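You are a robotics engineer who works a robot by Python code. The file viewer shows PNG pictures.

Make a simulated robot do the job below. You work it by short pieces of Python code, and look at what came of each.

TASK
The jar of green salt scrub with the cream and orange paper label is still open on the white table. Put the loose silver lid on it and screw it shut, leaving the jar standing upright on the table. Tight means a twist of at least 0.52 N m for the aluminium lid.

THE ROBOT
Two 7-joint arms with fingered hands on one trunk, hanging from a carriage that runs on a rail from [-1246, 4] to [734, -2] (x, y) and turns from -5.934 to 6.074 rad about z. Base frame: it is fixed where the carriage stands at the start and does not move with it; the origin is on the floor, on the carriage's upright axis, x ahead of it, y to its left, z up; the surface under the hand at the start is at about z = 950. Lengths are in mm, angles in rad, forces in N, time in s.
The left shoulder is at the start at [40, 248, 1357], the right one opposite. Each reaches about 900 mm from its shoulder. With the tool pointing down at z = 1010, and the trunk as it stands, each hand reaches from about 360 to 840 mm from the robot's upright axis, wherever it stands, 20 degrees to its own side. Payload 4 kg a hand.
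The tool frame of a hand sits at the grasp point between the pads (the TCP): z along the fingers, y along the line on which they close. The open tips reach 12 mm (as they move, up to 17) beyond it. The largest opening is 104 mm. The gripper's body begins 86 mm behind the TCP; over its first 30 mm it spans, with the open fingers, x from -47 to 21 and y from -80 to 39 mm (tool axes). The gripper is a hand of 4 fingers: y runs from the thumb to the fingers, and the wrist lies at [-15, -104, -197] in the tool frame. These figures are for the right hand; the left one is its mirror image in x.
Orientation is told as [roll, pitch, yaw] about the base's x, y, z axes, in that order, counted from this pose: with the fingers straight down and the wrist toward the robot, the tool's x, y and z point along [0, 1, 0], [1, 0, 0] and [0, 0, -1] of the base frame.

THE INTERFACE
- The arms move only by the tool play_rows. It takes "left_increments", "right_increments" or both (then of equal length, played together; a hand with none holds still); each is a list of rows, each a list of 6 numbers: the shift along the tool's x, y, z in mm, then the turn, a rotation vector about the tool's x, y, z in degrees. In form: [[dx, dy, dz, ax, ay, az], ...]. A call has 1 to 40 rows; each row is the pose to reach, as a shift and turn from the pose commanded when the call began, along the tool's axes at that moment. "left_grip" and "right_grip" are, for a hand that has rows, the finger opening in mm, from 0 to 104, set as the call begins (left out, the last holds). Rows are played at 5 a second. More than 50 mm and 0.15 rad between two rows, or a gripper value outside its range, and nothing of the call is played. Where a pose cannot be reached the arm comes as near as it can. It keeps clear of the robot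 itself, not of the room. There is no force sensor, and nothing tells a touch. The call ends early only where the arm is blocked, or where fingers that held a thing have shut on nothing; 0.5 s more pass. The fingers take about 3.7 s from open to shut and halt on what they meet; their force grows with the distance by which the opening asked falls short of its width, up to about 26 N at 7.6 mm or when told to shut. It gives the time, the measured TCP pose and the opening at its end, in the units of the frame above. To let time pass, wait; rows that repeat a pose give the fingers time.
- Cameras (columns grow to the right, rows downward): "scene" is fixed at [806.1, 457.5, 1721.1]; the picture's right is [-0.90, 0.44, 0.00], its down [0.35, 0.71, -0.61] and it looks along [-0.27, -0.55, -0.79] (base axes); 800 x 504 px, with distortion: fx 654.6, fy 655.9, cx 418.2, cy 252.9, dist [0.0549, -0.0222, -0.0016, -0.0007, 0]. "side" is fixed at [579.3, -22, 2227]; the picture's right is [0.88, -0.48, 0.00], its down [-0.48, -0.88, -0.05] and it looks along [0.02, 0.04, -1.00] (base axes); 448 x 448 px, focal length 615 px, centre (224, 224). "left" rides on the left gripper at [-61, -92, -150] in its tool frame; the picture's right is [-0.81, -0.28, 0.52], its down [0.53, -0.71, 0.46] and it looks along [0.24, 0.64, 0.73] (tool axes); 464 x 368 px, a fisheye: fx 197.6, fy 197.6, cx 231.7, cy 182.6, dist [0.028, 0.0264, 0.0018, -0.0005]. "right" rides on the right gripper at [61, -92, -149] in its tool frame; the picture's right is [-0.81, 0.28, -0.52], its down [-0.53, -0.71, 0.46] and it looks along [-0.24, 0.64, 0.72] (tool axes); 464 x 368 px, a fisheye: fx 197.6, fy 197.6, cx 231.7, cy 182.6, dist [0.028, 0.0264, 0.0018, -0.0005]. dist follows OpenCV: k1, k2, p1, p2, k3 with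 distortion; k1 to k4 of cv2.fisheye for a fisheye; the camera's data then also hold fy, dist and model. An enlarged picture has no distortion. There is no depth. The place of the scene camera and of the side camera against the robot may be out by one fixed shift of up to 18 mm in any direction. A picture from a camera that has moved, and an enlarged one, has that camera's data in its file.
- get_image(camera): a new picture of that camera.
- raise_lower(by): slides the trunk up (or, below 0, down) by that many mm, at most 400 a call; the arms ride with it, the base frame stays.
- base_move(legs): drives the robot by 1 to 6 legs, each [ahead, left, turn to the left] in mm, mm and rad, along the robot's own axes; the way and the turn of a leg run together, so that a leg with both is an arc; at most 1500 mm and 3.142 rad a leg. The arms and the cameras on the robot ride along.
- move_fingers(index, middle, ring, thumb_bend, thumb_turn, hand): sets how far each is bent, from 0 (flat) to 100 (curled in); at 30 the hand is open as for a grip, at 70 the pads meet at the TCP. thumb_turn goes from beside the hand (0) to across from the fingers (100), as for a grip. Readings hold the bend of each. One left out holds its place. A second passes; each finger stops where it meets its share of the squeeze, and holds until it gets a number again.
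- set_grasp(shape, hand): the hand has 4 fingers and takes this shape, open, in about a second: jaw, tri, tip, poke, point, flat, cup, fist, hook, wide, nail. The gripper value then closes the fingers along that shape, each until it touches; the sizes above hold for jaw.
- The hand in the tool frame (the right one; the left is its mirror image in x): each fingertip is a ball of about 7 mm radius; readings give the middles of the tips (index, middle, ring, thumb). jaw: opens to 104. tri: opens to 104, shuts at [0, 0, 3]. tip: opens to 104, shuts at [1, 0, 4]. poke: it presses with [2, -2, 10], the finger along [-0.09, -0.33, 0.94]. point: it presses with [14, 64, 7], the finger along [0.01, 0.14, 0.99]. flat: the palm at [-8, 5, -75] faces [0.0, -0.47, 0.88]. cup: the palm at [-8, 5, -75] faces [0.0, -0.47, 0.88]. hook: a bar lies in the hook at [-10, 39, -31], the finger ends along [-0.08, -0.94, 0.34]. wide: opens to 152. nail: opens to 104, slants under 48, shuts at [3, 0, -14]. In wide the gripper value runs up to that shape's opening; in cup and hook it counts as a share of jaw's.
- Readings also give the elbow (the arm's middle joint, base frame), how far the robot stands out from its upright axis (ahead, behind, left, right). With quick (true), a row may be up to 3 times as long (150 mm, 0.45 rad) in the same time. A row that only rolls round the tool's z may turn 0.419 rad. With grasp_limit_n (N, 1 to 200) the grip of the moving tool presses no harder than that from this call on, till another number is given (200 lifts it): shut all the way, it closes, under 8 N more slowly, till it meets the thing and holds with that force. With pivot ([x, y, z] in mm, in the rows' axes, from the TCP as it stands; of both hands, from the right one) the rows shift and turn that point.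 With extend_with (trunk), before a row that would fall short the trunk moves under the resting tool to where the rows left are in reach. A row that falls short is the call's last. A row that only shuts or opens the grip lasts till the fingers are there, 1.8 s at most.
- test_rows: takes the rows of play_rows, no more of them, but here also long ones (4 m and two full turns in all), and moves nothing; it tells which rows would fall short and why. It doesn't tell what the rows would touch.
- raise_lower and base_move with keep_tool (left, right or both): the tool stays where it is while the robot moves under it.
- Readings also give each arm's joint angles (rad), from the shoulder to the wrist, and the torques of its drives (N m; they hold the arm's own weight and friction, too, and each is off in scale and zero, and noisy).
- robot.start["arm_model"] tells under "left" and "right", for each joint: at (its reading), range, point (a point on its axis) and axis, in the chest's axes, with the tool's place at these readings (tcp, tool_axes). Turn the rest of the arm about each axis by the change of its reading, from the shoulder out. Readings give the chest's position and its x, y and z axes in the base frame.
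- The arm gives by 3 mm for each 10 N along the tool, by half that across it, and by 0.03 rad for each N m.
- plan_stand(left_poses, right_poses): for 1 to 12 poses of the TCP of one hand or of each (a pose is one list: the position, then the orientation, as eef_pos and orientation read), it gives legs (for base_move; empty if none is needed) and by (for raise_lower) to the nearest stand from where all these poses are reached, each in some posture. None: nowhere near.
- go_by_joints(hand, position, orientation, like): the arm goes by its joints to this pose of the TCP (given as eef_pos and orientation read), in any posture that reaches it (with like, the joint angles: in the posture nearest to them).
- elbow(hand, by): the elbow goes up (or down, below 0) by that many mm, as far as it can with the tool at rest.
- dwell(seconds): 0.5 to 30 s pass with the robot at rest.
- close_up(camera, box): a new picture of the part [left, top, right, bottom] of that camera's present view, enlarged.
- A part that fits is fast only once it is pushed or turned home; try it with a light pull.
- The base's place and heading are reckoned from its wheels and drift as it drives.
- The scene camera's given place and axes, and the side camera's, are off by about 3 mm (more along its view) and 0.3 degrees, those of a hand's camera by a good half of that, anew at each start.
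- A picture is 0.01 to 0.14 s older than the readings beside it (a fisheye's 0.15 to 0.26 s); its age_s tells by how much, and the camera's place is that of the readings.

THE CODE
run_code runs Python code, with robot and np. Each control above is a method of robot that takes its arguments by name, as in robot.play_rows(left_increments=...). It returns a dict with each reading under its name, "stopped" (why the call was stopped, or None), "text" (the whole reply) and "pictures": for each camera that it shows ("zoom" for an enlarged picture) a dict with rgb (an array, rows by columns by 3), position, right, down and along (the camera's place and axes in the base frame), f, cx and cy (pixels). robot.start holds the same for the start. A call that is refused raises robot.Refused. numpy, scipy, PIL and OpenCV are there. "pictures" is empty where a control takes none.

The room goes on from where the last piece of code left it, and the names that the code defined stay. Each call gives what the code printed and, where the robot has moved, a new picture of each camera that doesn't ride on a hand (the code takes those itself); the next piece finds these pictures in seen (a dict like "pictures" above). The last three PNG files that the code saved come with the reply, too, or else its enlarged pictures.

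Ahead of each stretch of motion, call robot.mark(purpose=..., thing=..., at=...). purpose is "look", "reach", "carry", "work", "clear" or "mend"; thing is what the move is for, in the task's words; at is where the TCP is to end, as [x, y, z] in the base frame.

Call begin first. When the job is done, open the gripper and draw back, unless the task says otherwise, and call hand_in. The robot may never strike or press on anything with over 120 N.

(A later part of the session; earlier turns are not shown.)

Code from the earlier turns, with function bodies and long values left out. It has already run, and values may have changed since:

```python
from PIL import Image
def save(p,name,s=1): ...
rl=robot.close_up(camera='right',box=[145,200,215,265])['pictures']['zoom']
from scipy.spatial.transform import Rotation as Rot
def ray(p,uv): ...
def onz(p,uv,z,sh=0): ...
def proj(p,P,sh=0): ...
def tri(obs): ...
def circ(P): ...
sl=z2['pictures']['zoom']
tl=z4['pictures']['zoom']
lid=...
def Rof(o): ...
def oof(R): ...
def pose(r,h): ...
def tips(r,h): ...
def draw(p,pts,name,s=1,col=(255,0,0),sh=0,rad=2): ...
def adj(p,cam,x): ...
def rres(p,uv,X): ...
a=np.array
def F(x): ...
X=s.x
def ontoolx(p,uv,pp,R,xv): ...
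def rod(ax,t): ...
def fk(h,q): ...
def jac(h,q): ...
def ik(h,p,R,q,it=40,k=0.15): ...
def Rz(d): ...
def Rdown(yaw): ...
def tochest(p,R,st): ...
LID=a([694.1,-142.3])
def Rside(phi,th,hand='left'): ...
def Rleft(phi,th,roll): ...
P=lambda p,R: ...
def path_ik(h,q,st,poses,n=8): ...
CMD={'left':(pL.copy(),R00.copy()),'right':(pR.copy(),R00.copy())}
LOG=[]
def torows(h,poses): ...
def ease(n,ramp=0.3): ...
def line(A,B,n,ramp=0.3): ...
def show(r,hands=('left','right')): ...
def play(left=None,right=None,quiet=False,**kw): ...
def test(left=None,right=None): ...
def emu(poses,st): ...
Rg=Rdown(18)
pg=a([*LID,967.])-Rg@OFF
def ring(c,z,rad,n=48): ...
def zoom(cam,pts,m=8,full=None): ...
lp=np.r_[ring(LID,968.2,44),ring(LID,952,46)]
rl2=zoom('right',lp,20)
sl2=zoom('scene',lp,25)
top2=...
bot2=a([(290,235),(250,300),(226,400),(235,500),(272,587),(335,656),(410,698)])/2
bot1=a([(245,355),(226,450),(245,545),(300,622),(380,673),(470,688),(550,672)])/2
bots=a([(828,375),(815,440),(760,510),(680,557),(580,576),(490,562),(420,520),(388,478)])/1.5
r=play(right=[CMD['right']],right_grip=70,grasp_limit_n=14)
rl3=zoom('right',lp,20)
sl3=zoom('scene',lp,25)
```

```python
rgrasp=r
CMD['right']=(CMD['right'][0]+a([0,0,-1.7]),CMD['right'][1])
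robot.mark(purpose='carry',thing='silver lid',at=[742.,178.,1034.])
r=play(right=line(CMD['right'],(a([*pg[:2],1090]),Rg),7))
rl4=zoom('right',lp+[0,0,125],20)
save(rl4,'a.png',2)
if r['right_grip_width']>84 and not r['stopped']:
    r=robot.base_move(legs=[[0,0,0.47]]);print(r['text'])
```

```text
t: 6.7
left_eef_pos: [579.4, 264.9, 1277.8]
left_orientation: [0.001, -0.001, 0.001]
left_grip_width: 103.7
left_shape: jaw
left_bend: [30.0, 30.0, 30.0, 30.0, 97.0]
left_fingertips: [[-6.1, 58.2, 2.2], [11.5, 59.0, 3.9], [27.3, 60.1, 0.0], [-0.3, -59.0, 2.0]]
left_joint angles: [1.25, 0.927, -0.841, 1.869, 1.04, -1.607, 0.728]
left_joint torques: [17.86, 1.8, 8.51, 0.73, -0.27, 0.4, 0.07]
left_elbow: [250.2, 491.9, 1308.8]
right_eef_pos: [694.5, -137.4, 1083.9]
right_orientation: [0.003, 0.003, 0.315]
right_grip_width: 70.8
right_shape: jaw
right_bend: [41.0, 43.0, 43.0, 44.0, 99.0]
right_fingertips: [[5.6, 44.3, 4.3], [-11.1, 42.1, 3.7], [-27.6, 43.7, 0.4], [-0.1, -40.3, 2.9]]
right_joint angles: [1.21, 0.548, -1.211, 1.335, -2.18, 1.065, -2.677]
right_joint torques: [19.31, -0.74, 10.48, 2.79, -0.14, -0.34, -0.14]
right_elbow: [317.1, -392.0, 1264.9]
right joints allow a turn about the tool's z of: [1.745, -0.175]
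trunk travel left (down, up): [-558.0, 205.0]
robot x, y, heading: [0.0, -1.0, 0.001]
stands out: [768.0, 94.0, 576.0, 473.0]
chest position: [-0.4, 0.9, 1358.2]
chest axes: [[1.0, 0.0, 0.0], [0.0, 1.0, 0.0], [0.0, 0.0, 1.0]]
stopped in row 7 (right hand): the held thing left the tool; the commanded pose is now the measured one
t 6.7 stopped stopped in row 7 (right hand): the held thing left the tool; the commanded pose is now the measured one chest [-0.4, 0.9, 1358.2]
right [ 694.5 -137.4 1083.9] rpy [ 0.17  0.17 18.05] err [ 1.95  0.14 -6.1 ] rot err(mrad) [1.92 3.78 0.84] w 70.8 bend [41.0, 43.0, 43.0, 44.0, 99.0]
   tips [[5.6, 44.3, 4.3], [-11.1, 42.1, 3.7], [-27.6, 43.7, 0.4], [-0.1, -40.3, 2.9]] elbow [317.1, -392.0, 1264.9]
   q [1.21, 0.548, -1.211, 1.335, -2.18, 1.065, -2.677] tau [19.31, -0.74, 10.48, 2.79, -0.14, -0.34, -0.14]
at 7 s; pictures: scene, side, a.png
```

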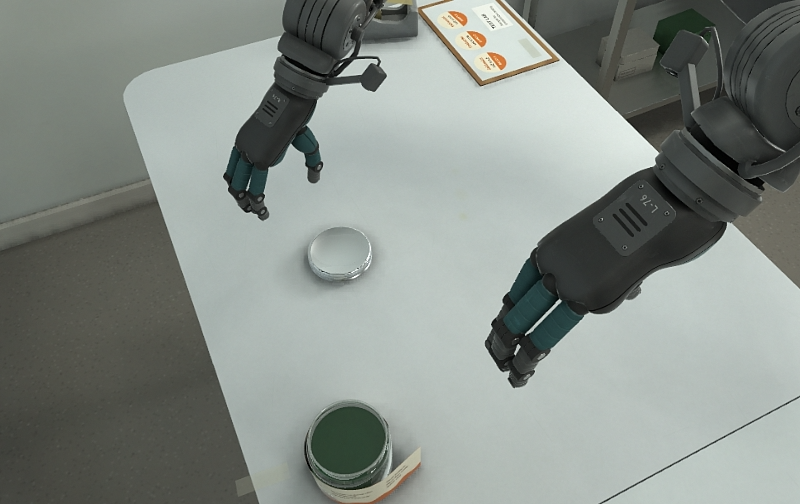

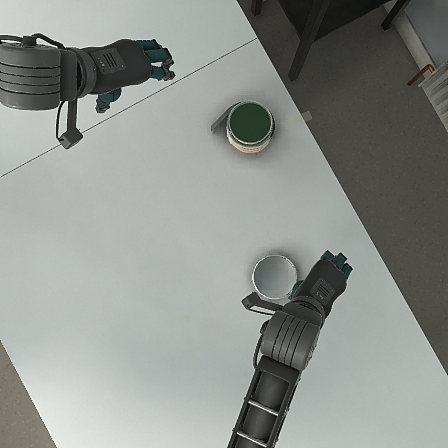

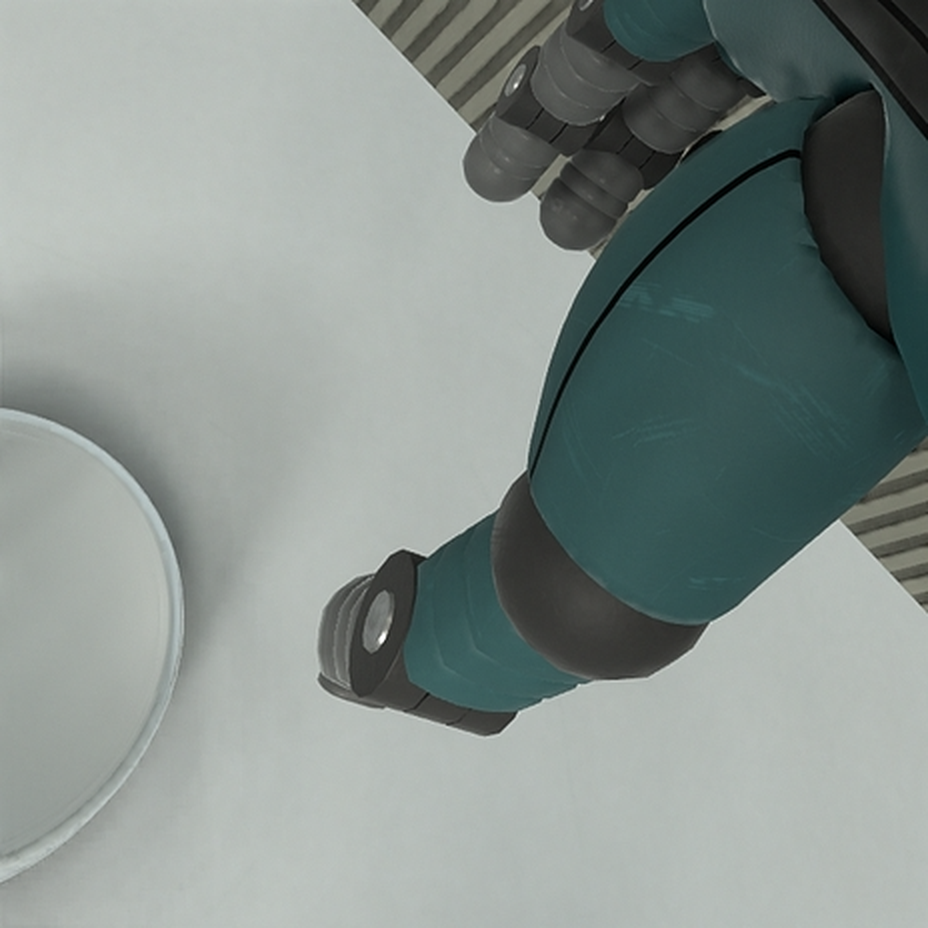

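```python
rdrop=r
CMD['right']=pose(r,'right')
pq,Rq=pose(rgrasp,'right');pq=a([692.8,-138.3,964.6])
S3=adj(sl3,'scene',X);R3=adj(rl3,'right',X)
for n,u1,u2 in [('iDIP',(432,506),(548,66)),('tIP',(812,194),(387,650)),('iPIP',(433,422),(617,-3))]:
    P_,e=tri([(S3,a(u1)/1.5),(R3,a(u2)/2)]);print(n,P_,e,Rq.T@(P_-pq))
print(proj(S3,tips(rgrasp,'right'))*1.5,proj(R3,tips(rgrasp,'right'))*2)
print('lid in grasp',circ(onz(R3,a([(430,118),(510,126),(590,165),(645,215),(350,142),(300,185),(260,255),(240,350),(255,470),(300,568),(355,628)])/2,968.5)))
c=onz(adj(seen['side'],'side',X),[(275,277)],960)[0];print(c)
lp2=np.r_[ring(c,968.5,44),ring(c,953.5,45.7)]
rl5=zoom('right',lp2,15);sl5=zoom('scene',lp2,15);tl5=zoom('side',lp2,15)
hs=zoom('scene',np.r_[tips(r,'right'),tips(r,'right')+[0,0,90]],20)
hl=zoom('left',np.r_[tips(r,'right'),tips(r,'right')+[0,0,60]],8)
save(hs,'a.png',1.5);save(hl,'b.png',2)
Image.fromarray(np.hstack([draw(adj(rl5,'right',X),lp2,None,2)[:896],draw(adj(tl5,'side',X),lp2,None,2)])).save('c.png')
```

```text
iDIP [ 736.2  -109.57  978.77] [1.0, 1.0] [ 13.86  50.16 -14.18]
tIP [ 643.41 -143.68  986.71] [1.0, 1.0] [ 10.05 -48.62 -22.19]
iPIP [ 731.71 -109.21 1002.78] [1.3, 1.3] [ 15.5   46.03 -38.2 ]
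[[421.36 537.55]
 [369.16 496.75]
 [326.47 421.89]
 [789.41 254.98]] [[540.51 144.87]
 [608.78 188.79]
 [695.07 243.72]
 [377.43 706.74]]
lid in grasp [ 694.5 -140.8   44.7    0.4]
[ 645.85 -112.37  960.  ]
at 7 s; pictures: a.png, b.png, c.png
```

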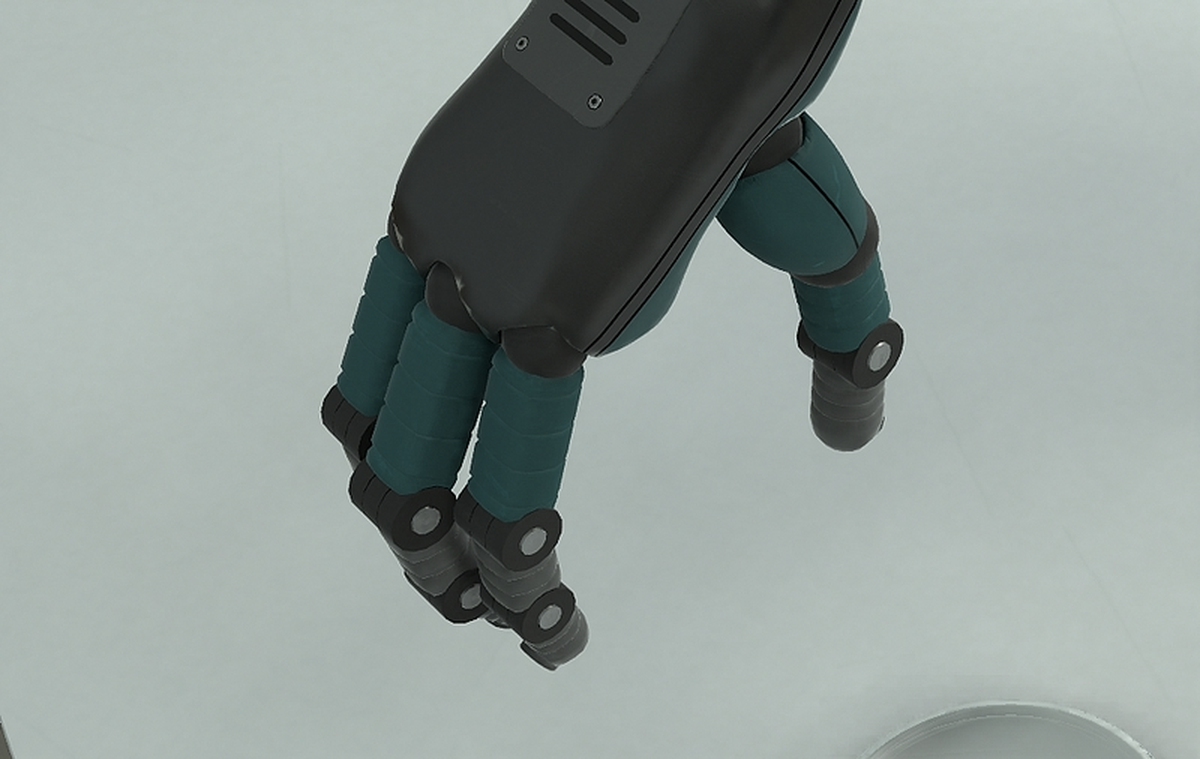

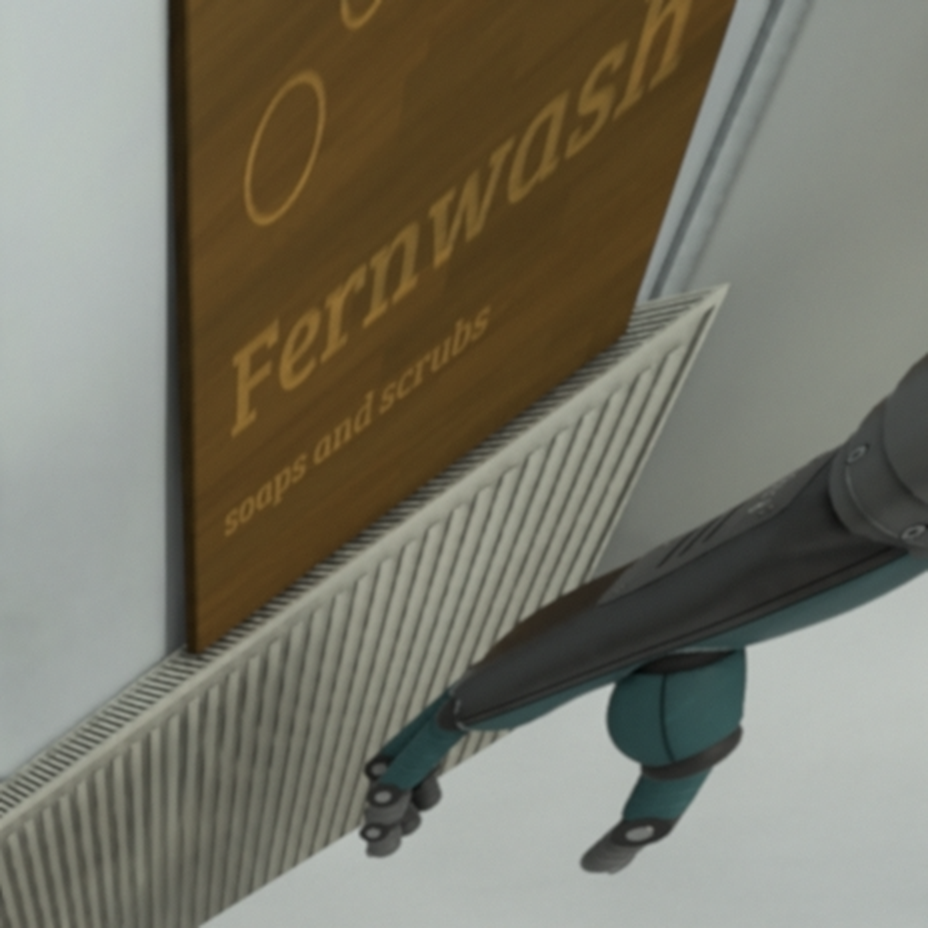

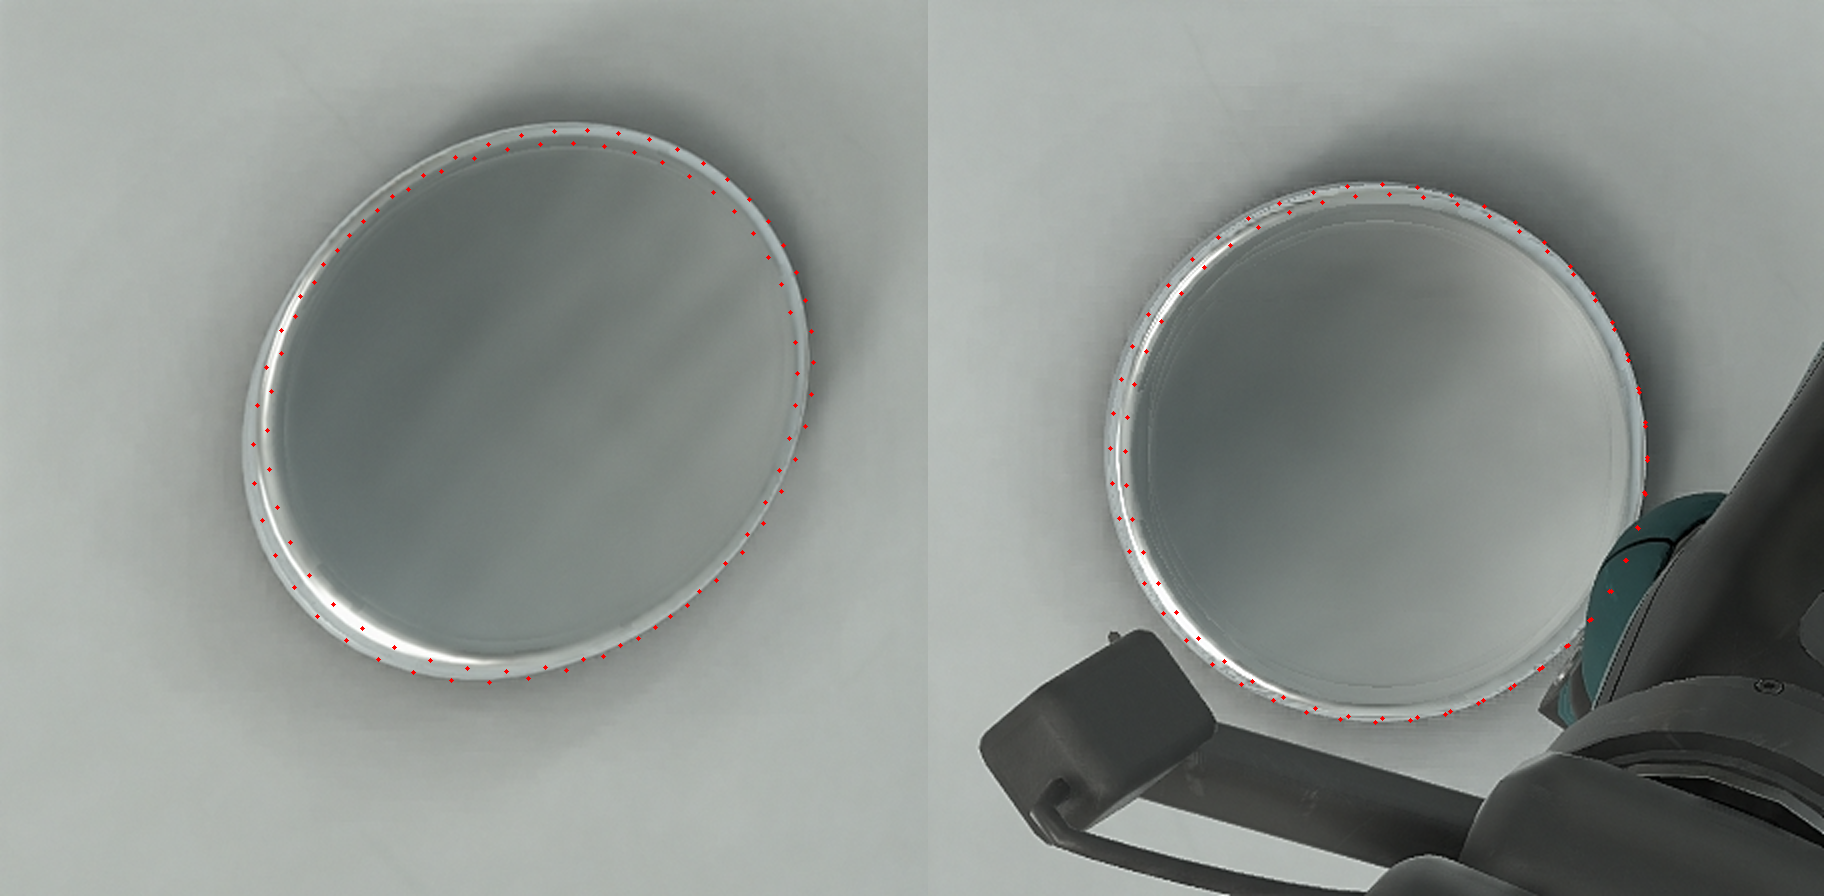

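```python
LID=a([645.4,-111.8]);OFF=a([-7.,0.5,0])
pg=a([*LID,965.3])-Rg@OFF
def bez(pts,R0_,R1_,n,ramp=0.3,rend=1.0):
    pts=a(pts,float);from math import comb
    k=len(pts)-1;t=np.linspace(0,1,400)
    C=sum(comb(k,i)*((1-t)**(k-i)*t**i)[:,None]*pts[i] for i in range(k+1))
    s=np.r_[0,np.cumsum(np.linalg.norm(np.diff(C,axis=0),axis=1))];s/=s[-1]
    rv=Rot.from_matrix(R1_@R0_.T).as_rotvec()
    return [(a([np.interp(u,s,C[:,j]) for j in range(3)]),Rot.from_rotvec(rv*min(1,u/rend)).as_matrix()@R0_) for u in ease(n,ramp)]
robot.mark(purpose='mend',thing='silver lid',at=[float(v) for v in pg])
r=play(right=bez([CMD['right'][0],pg+[0,0,75],pg+[0,0,20]],CMD['right'][1],Rg,7),right_grip=104)
lp=np.r_[ring(LID,968.5,44),ring(LID,953.5,45.7)]
rl6=zoom('right',lp,20);sl6=zoom('scene',lp,25)
draw(adj(rl6,'right',X),np.r_[lp,tips(r,'right')],'a.png',2);draw(adj(sl6,'scene',X),np.r_[lp,tips(r,'right')],'b.png',1.5);
def fkpos(r,h):
    p,R,_,_=fk(h,r[h+'_joint angles']);B=a(r['chest axes']).T;return a(r['chest position'])+B@p,B@R
for rr,_ in LOG: print(pose(rr,'right')[0],fkpos(rr,'right')[0]-pose(rr,'right')[0])
```

```text
t 8.8 stopped None chest [-0.4, 0.9, 1358.2]
right [ 642.7 -104.2  984.7] rpy [ 0.17  0.17 18.05] err [-0.06  1.1  -0.6 ] rot err(mrad) [1.92 3.78 0.84] w 98.4 bend [31.0, 30.0, 30.0, 33.0, 97.0]
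   tips [[6.0, 56.5, 2.6], [-10.8, 58.6, 4.2], [-28.2, 59.1, -0.1], [-0.8, -60.3, 1.9]] elbow [296.3, -397.6, 1223.6]
   q [1.056, 0.562, -1.302, 1.459, -2.377, 0.965, -2.47] tau [17.01, -0.77, 10.65, 2.77, -0.23, -0.44, -0.17]
[ 691.  -136.4 1001.8] [-0.31 -0.56  1.77]
[ 691.8 -137.6  965.1] [ 0.6  -0.17  1.33]
[ 693.8 -139.   964. ] [-1.65  2.    3.18]
[ 694.5 -137.4 1083.9] [0.11 1.1  2.83]
[ 642.7 -104.2  984.7] [-0.99  0.93  3.6 ]
at 9 s; pictures: scene, side, a.png, b.png
```

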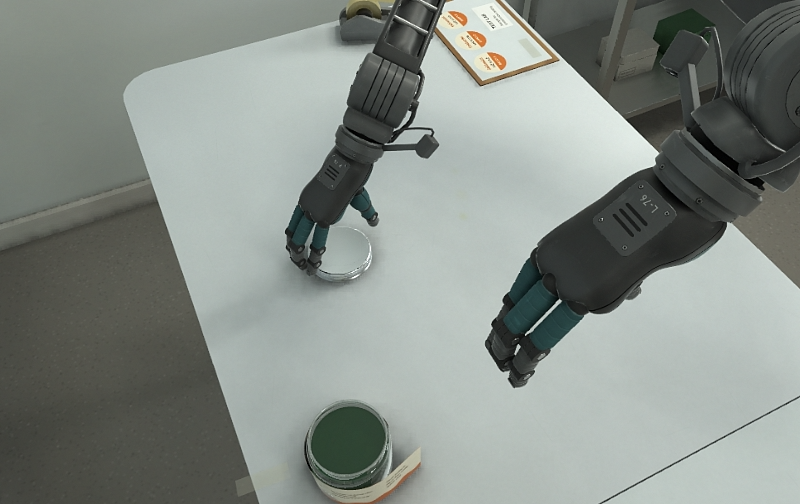

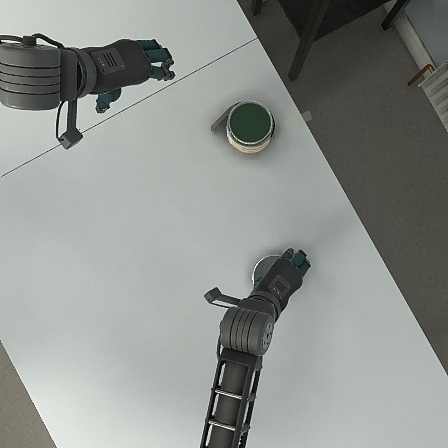

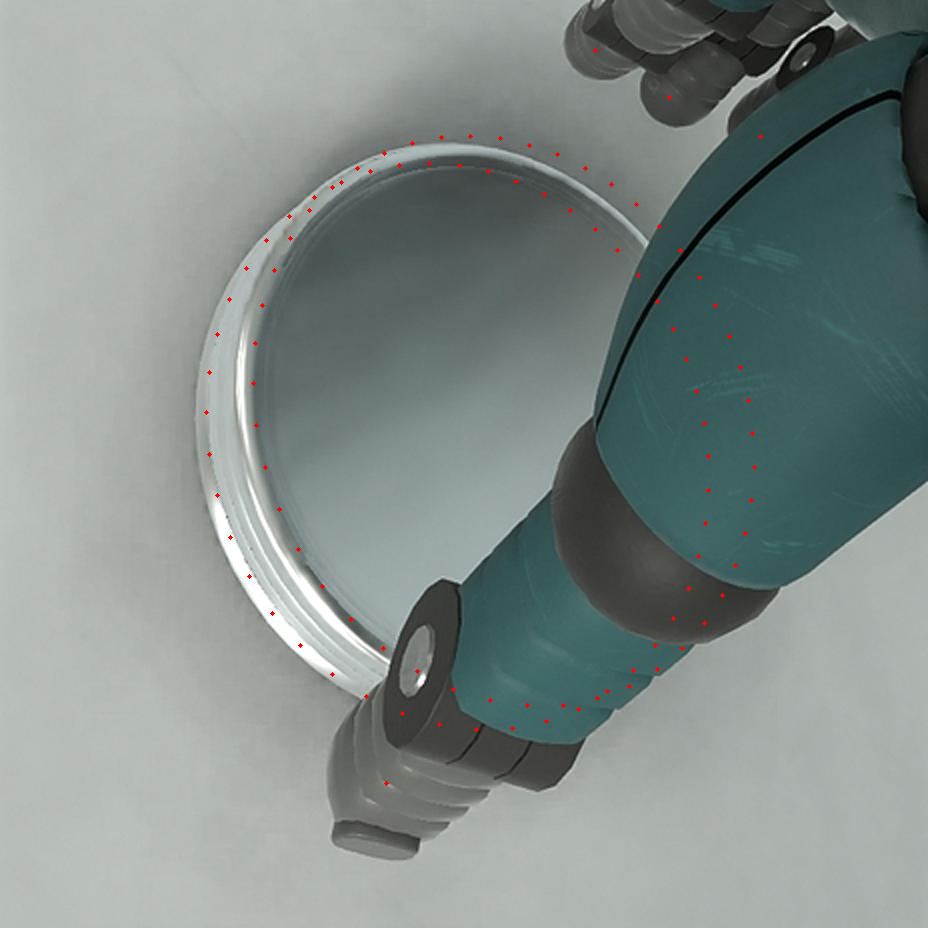

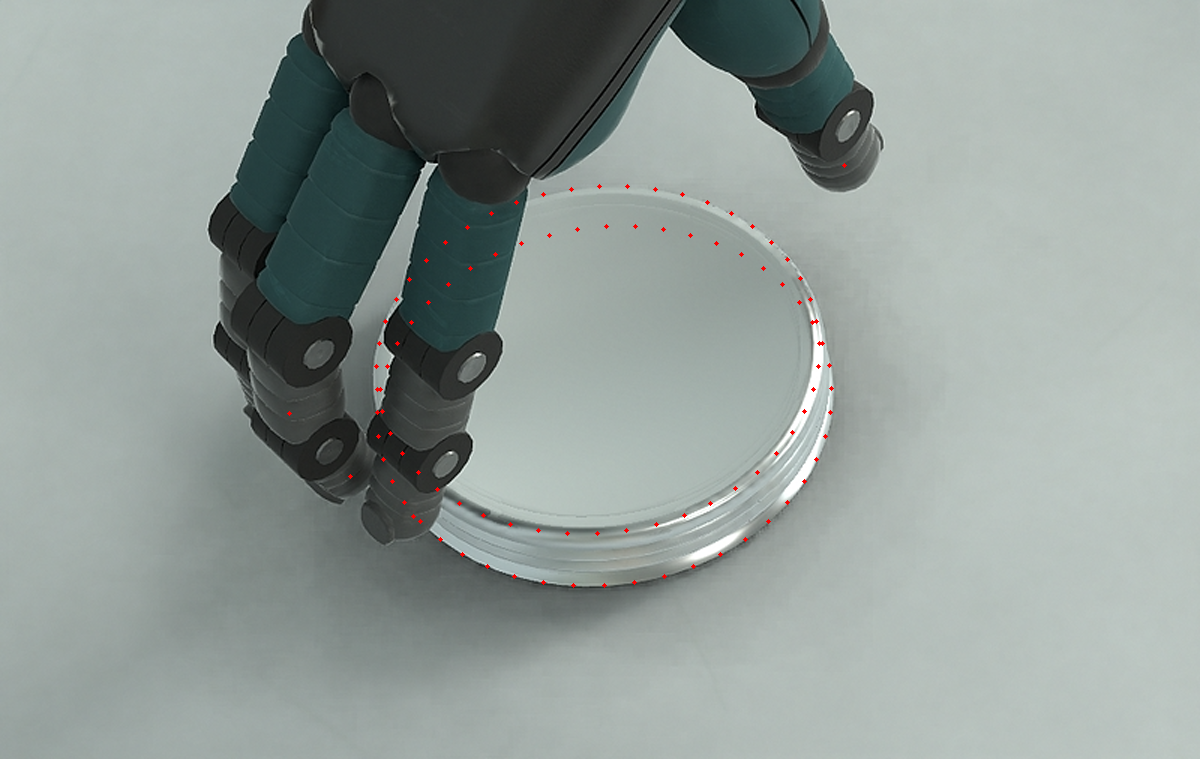

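```python
top6=a([(455,143),(530,156),(600,196),(647,243),(380,156),(315,195),(262,265),(236,380),(250,490),(300,585),(385,663)])/2
c=circ(onz(adj(rl6,'right',X),top6,968.5));p_,R_=pose(r,'right');ct=R_.T@(a([c[0],c[1],968.5])-p_);print(c,ct)
d=Rg@a([ct[0]-OFF[0],ct[1]-OFF[1],0]);print(d)
assert np.linalg.norm(d)<5
pg=pg+0.8*d
r=play(right=line(CMD['right'],(pg,Rg),3))
r=play(right=[CMD['right']]*7,right_grip=0,grasp_limit_n=8)
rl7=zoom('right',lp,20);sl7=zoom('scene',lp,25)
draw(adj(rl7,'right',X),np.r_[lp,tips(r,'right')],'a.png',2);draw(adj(sl7,'scene',X),np.r_[lp,tips(r,'right')],'b.png',1.5);print(tips(r,'right'))
```

```text
[ 642.2 -109.6   42.7    0.2] [-5.03 -2.1  16.19]
[-3.08  1.07  0.  ]
t 9.8 stopped None chest [-0.4, 0.9, 1358.2]
right [ 639.  -102.8  965. ] rpy [ 0.17  0.17 18.05] err [-1.3   1.64 -0.3 ] rot err(mrad) [1.92 3.78 0.84] w 98.4 bend [31.0, 30.0, 30.0, 33.0, 97.0]
   tips [[6.0, 56.5, 2.6], [-10.8, 58.6, 4.2], [-28.2, 59.1, -0.1], [-0.8, -60.3, 1.9]] elbow [292.8, -393.7, 1213.6]
   q [1.03, 0.55, -1.318, 1.433, -2.405, 0.93, -2.459] tau [17.08, -0.58, 10.1, 2.86, -0.27, -0.42, -0.15]
t 12.4 stopped None chest [-0.4, 0.9, 1358.2]
right [ 639.1 -102.9  965. ] rpy [ 0.17  0.17 18.05] err [-1.2   1.54 -0.3 ] rot err(mrad) [1.92 3.78 0.84] w 90.8 bend [35.0, 37.0, 39.0, 36.0, 98.0]
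   tips [[6.1, 50.4, 5.3], [-10.9, 49.7, 3.0], [-27.8, 47.9, 0.2], [0.0, -48.9, 4.8]] elbow [295.5, -393.9, 1211.9]
   q [1.03, 0.55, -1.318, 1.433, -2.405, 0.93, -2.457] tau [17.47, -0.25, 10.41, 3.0, -0.18, -0.37, -0.18]
[[ 685.11  -81.48  959.57]
 [ 689.72  -97.86  961.82]
 [ 693.25 -114.49  964.57]
 [ 592.59 -118.04  960.35]]
at 12 s; pictures: scene, side, a.png, b.png
```

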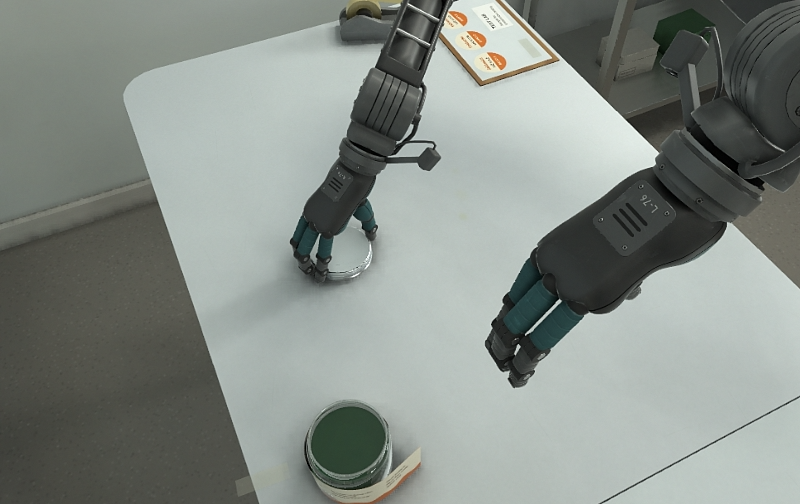

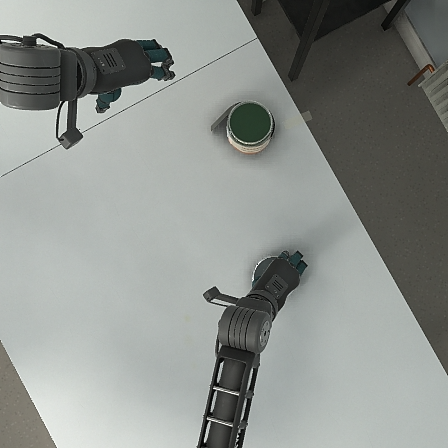

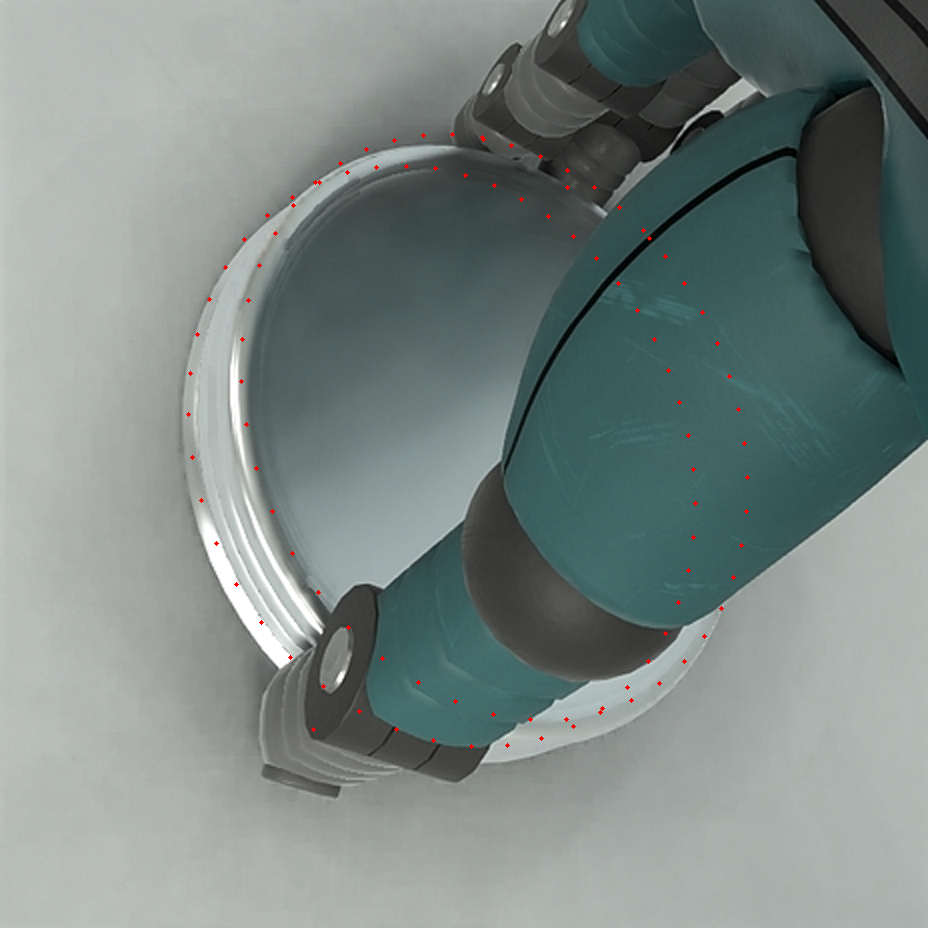

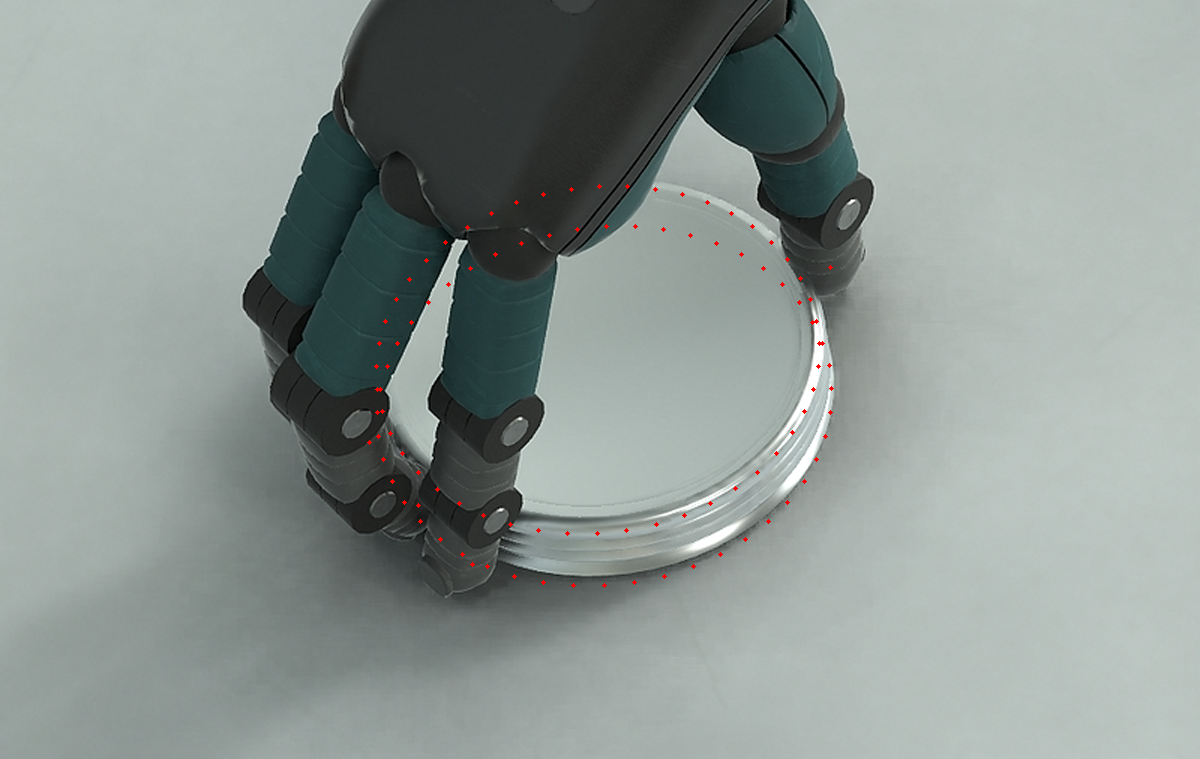

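```python
rgrasp=r
robot.mark(purpose='carry',thing='silver lid',at=[742.,178.,1034.])
r=play(right=[(pg+[0,0,dz],Rg) for dz in (4,11,18)])
rl8=zoom('right',lp+[0,0,18],20);sl8=zoom('scene',lp+[0,0,18],25);ll8=zoom('left',lp+[0,0,18],6)
draw(adj(rl8,'right',X),np.r_[lp+[0,0,18],tips(r,'right')],'a.png',2);draw(adj(sl8,'scene',X),np.r_[lp+[0,0,18],tips(r,'right')],'b.png',1.5);draw(adj(ll8,'left',X),lp+[0,0,18],'c.png',2);
```

```text
t 13.4 stopped None chest [-0.4, 0.9, 1358.2]
right [ 639.7 -103.5  982.1] rpy [ 0.17  0.17 18.05] err [-0.6   0.94 -1.2 ] rot err(mrad) [1.92 3.78 0.84] w 89.6 bend [36.0, 37.0, 39.0, 36.0, 99.0]
   tips [[6.1, 50.4, 5.3], [-10.9, 49.7, 3.0], [-27.8, 47.9, 0.2], [-0.1, -49.5, 3.6]] elbow [294.1, -398.4, 1220.6]
   q [1.052, 0.562, -1.309, 1.461, -2.386, 0.96, -2.461] tau [17.44, 0.3, 10.65, 3.38, -0.15, -0.26, -0.1]
at 13 s; pictures: scene, side, a.png, b.png, c.png
```

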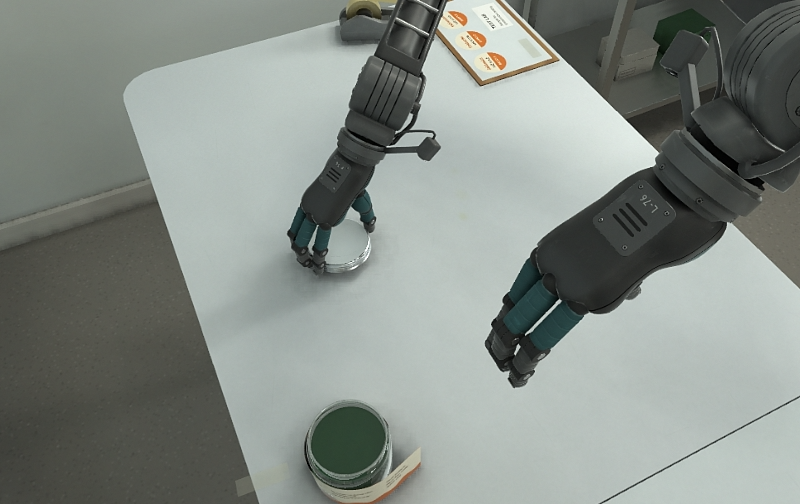

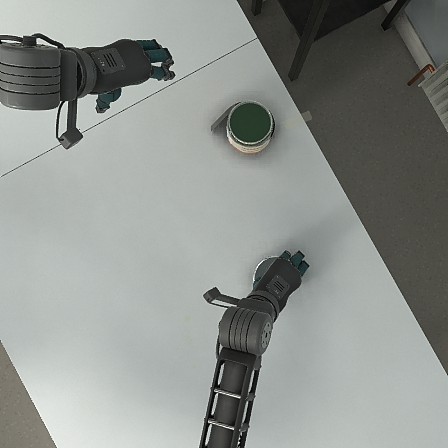

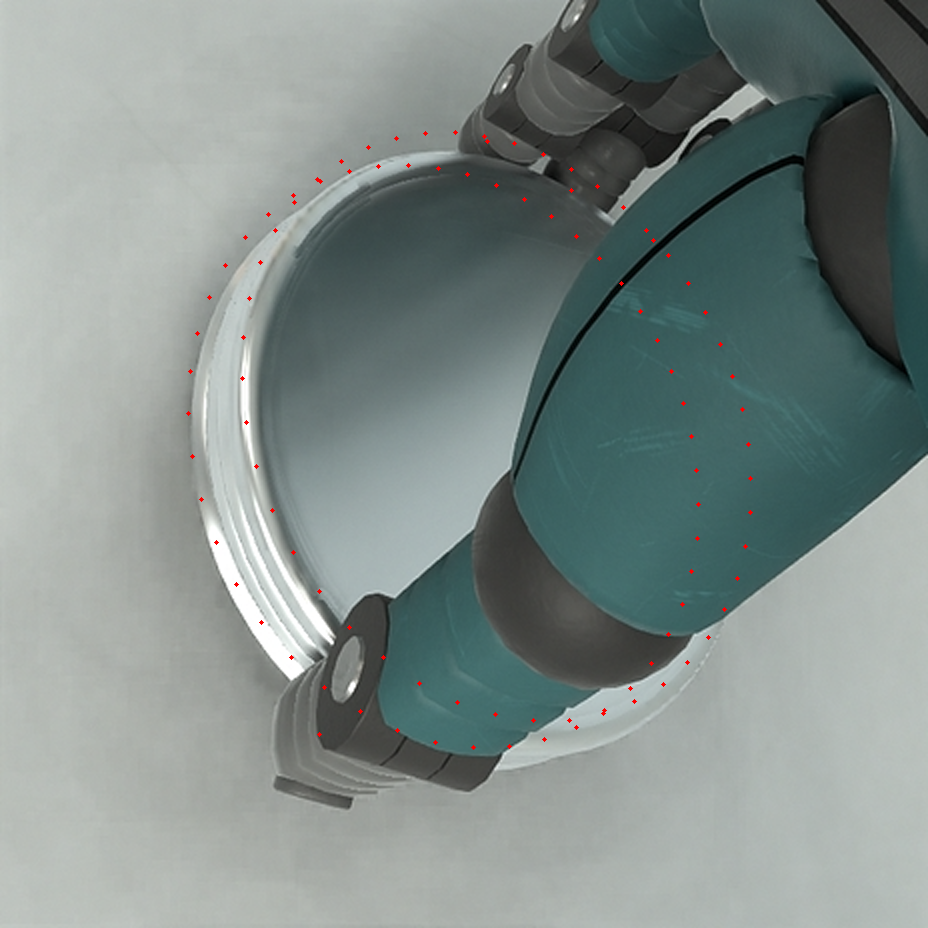

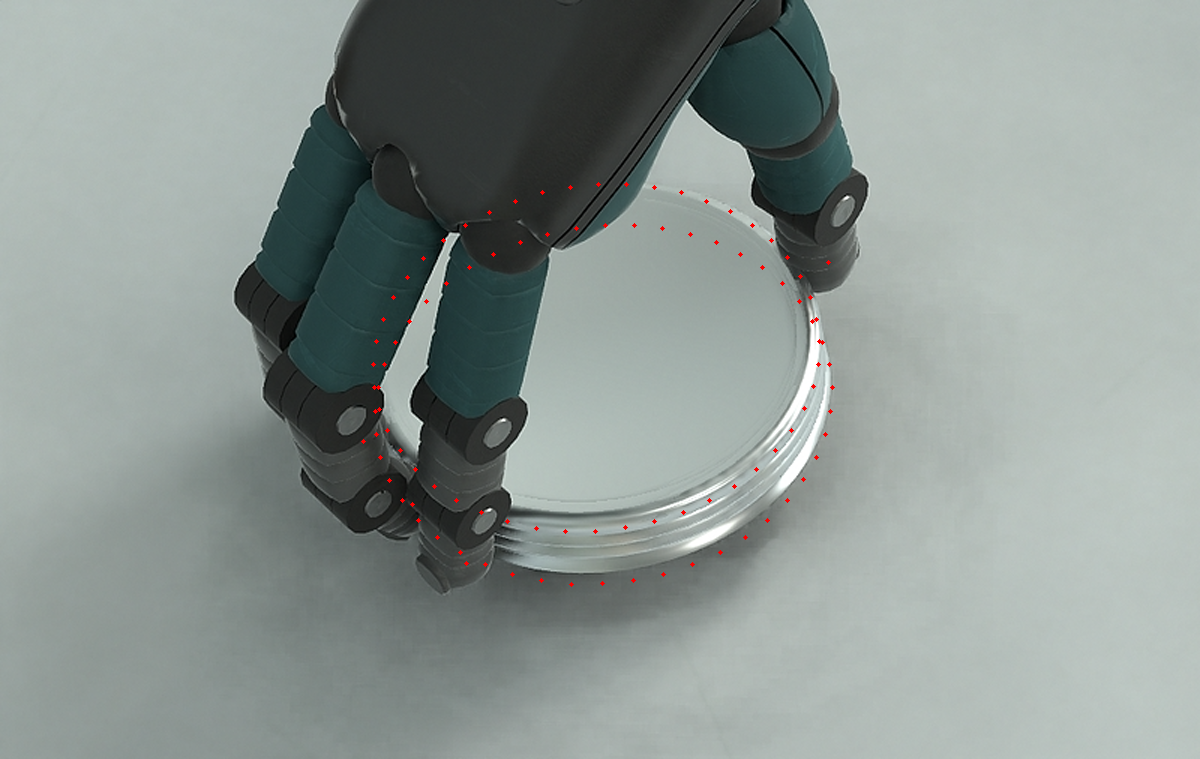

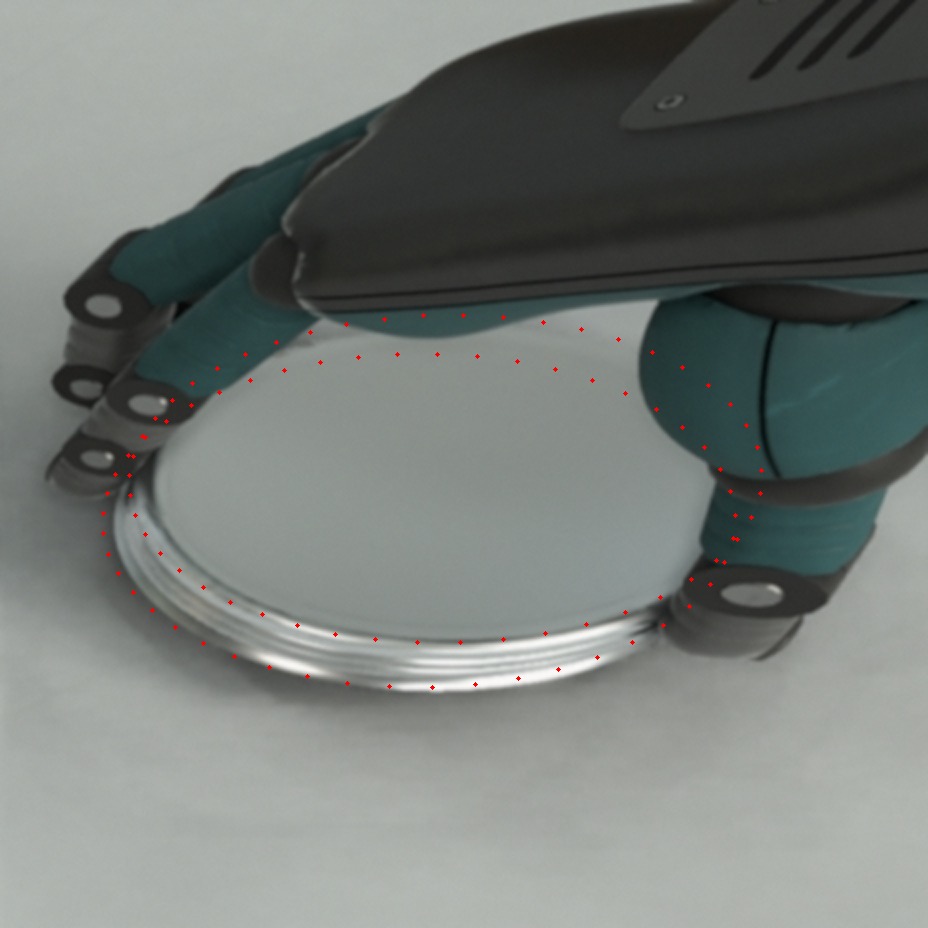

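```python
path=bez([CMD['right'][0],pg+[0,0,105],[505,-158,1078]],Rg,Rg,11,ramp=0.4)
t=test(right=path)
assert 'every row' in t
r=play(right=path)
if r['right_grip_width']>84 and not r['stopped']:
    r=robot.base_move(legs=[[0,0,0.47]]);print(r['text'])
p_,R_=pose(r,'right')
def lidpts(r):
    p_,R_=pose(r,'right');return p_+np.r_[ring([-7,0],-3.5,44),ring([-7,0],11.5,45.7)]@R_.T
rl9=zoom('right',lidpts(r),20);draw(adj(rl9,'right',X),lidpts(r),'a.png',2);
```

```text
every row is in reach
right fingertips at the last pose, as now bent (base frame): [[551.0, -136.0, 1073.0], [556.0, -152.0, 1074.0], [559.0, -169.0, 1078.0], [457.0, -172.0, 1074.0]]
t 15.8 stopped None chest [-1.7, -0.7, 1356.0]
right [ 505.6 -155.6 1079.1] rpy [ 0.17  0.06 18.05] err [0.6 2.4 1.1] rot err(mrad) [2.54 1.88 0.84] w 89.5 bend [36.0, 37.0, 39.0, 36.0, 98.0]
   tips [[6.1, 50.4, 5.3], [-10.9, 49.7, 3.0], [-27.8, 47.9, 0.2], [-0.1, -49.5, 3.6]] elbow [220.6, -500.3, 1261.4]
   q [1.044, 0.977, -1.22, 2.129, -2.334, 1.189, -2.288] tau [13.29, 2.24, 10.94, 1.9, -0.26, -0.21, -0.21]
t: 17.4
left_eef_pos: [392.8, 500.6, 1278.1]
left_orientation: [0.0, -0.001, 0.477]
left_grip_width: 103.7
left_shape: jaw
left_bend: [30.0, 30.0, 30.0, 30.0, 97.0]
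left_fingertips: [[-6.1, 58.2, 2.2], [11.5, 59.0, 3.9], [27.3, 60.1, 0.0], [-0.3, -59.0, 2.0]]
left_joint angles: [1.25, 0.929, -0.841, 1.869, 1.042, -1.607, 0.728]
left_joint torques: [17.51, 1.34, 8.47, 0.74, -0.23, 0.36, 0.04]
left_elbow: [-4.5, 551.7, 1307.2]
right_eef_pos: [520.5, 92.2, 1079.1]
right_orientation: [-0.001, 0.006, 0.789]
right_grip_width: 89.5
right_shape: jaw
right_bend: [36.0, 37.0, 39.0, 36.0, 98.0]
right_fingertips: [[6.1, 50.4, 5.3], [-10.9, 49.7, 3.0], [-27.8, 47.9, 0.2], [-0.1, -49.5, 3.6]]
right_joint angles: [1.045, 0.976, -1.22, 2.126, -2.332, 1.192, -2.29]
right_joint torques: [12.81, 2.21, 10.62, 2.18, -0.43, -0.32, -0.17]
right_elbow: [426.4, -344.5, 1262.5]
trunk travel left (down, up): [-557.0, 206.0]
robot x, y, heading: [-1.1, -3.0, 0.476]
stands out: [655.0, 94.0, 577.0, 574.0]
chest position: [-1.9, -0.5, 1356.0]
chest axes: [[0.8889, 0.458, 0.0], [-0.458, 0.8889, 0.0004], [0.0002, -0.0004, 1.0]]
at 17 s; pictures: scene, side, a.png
```

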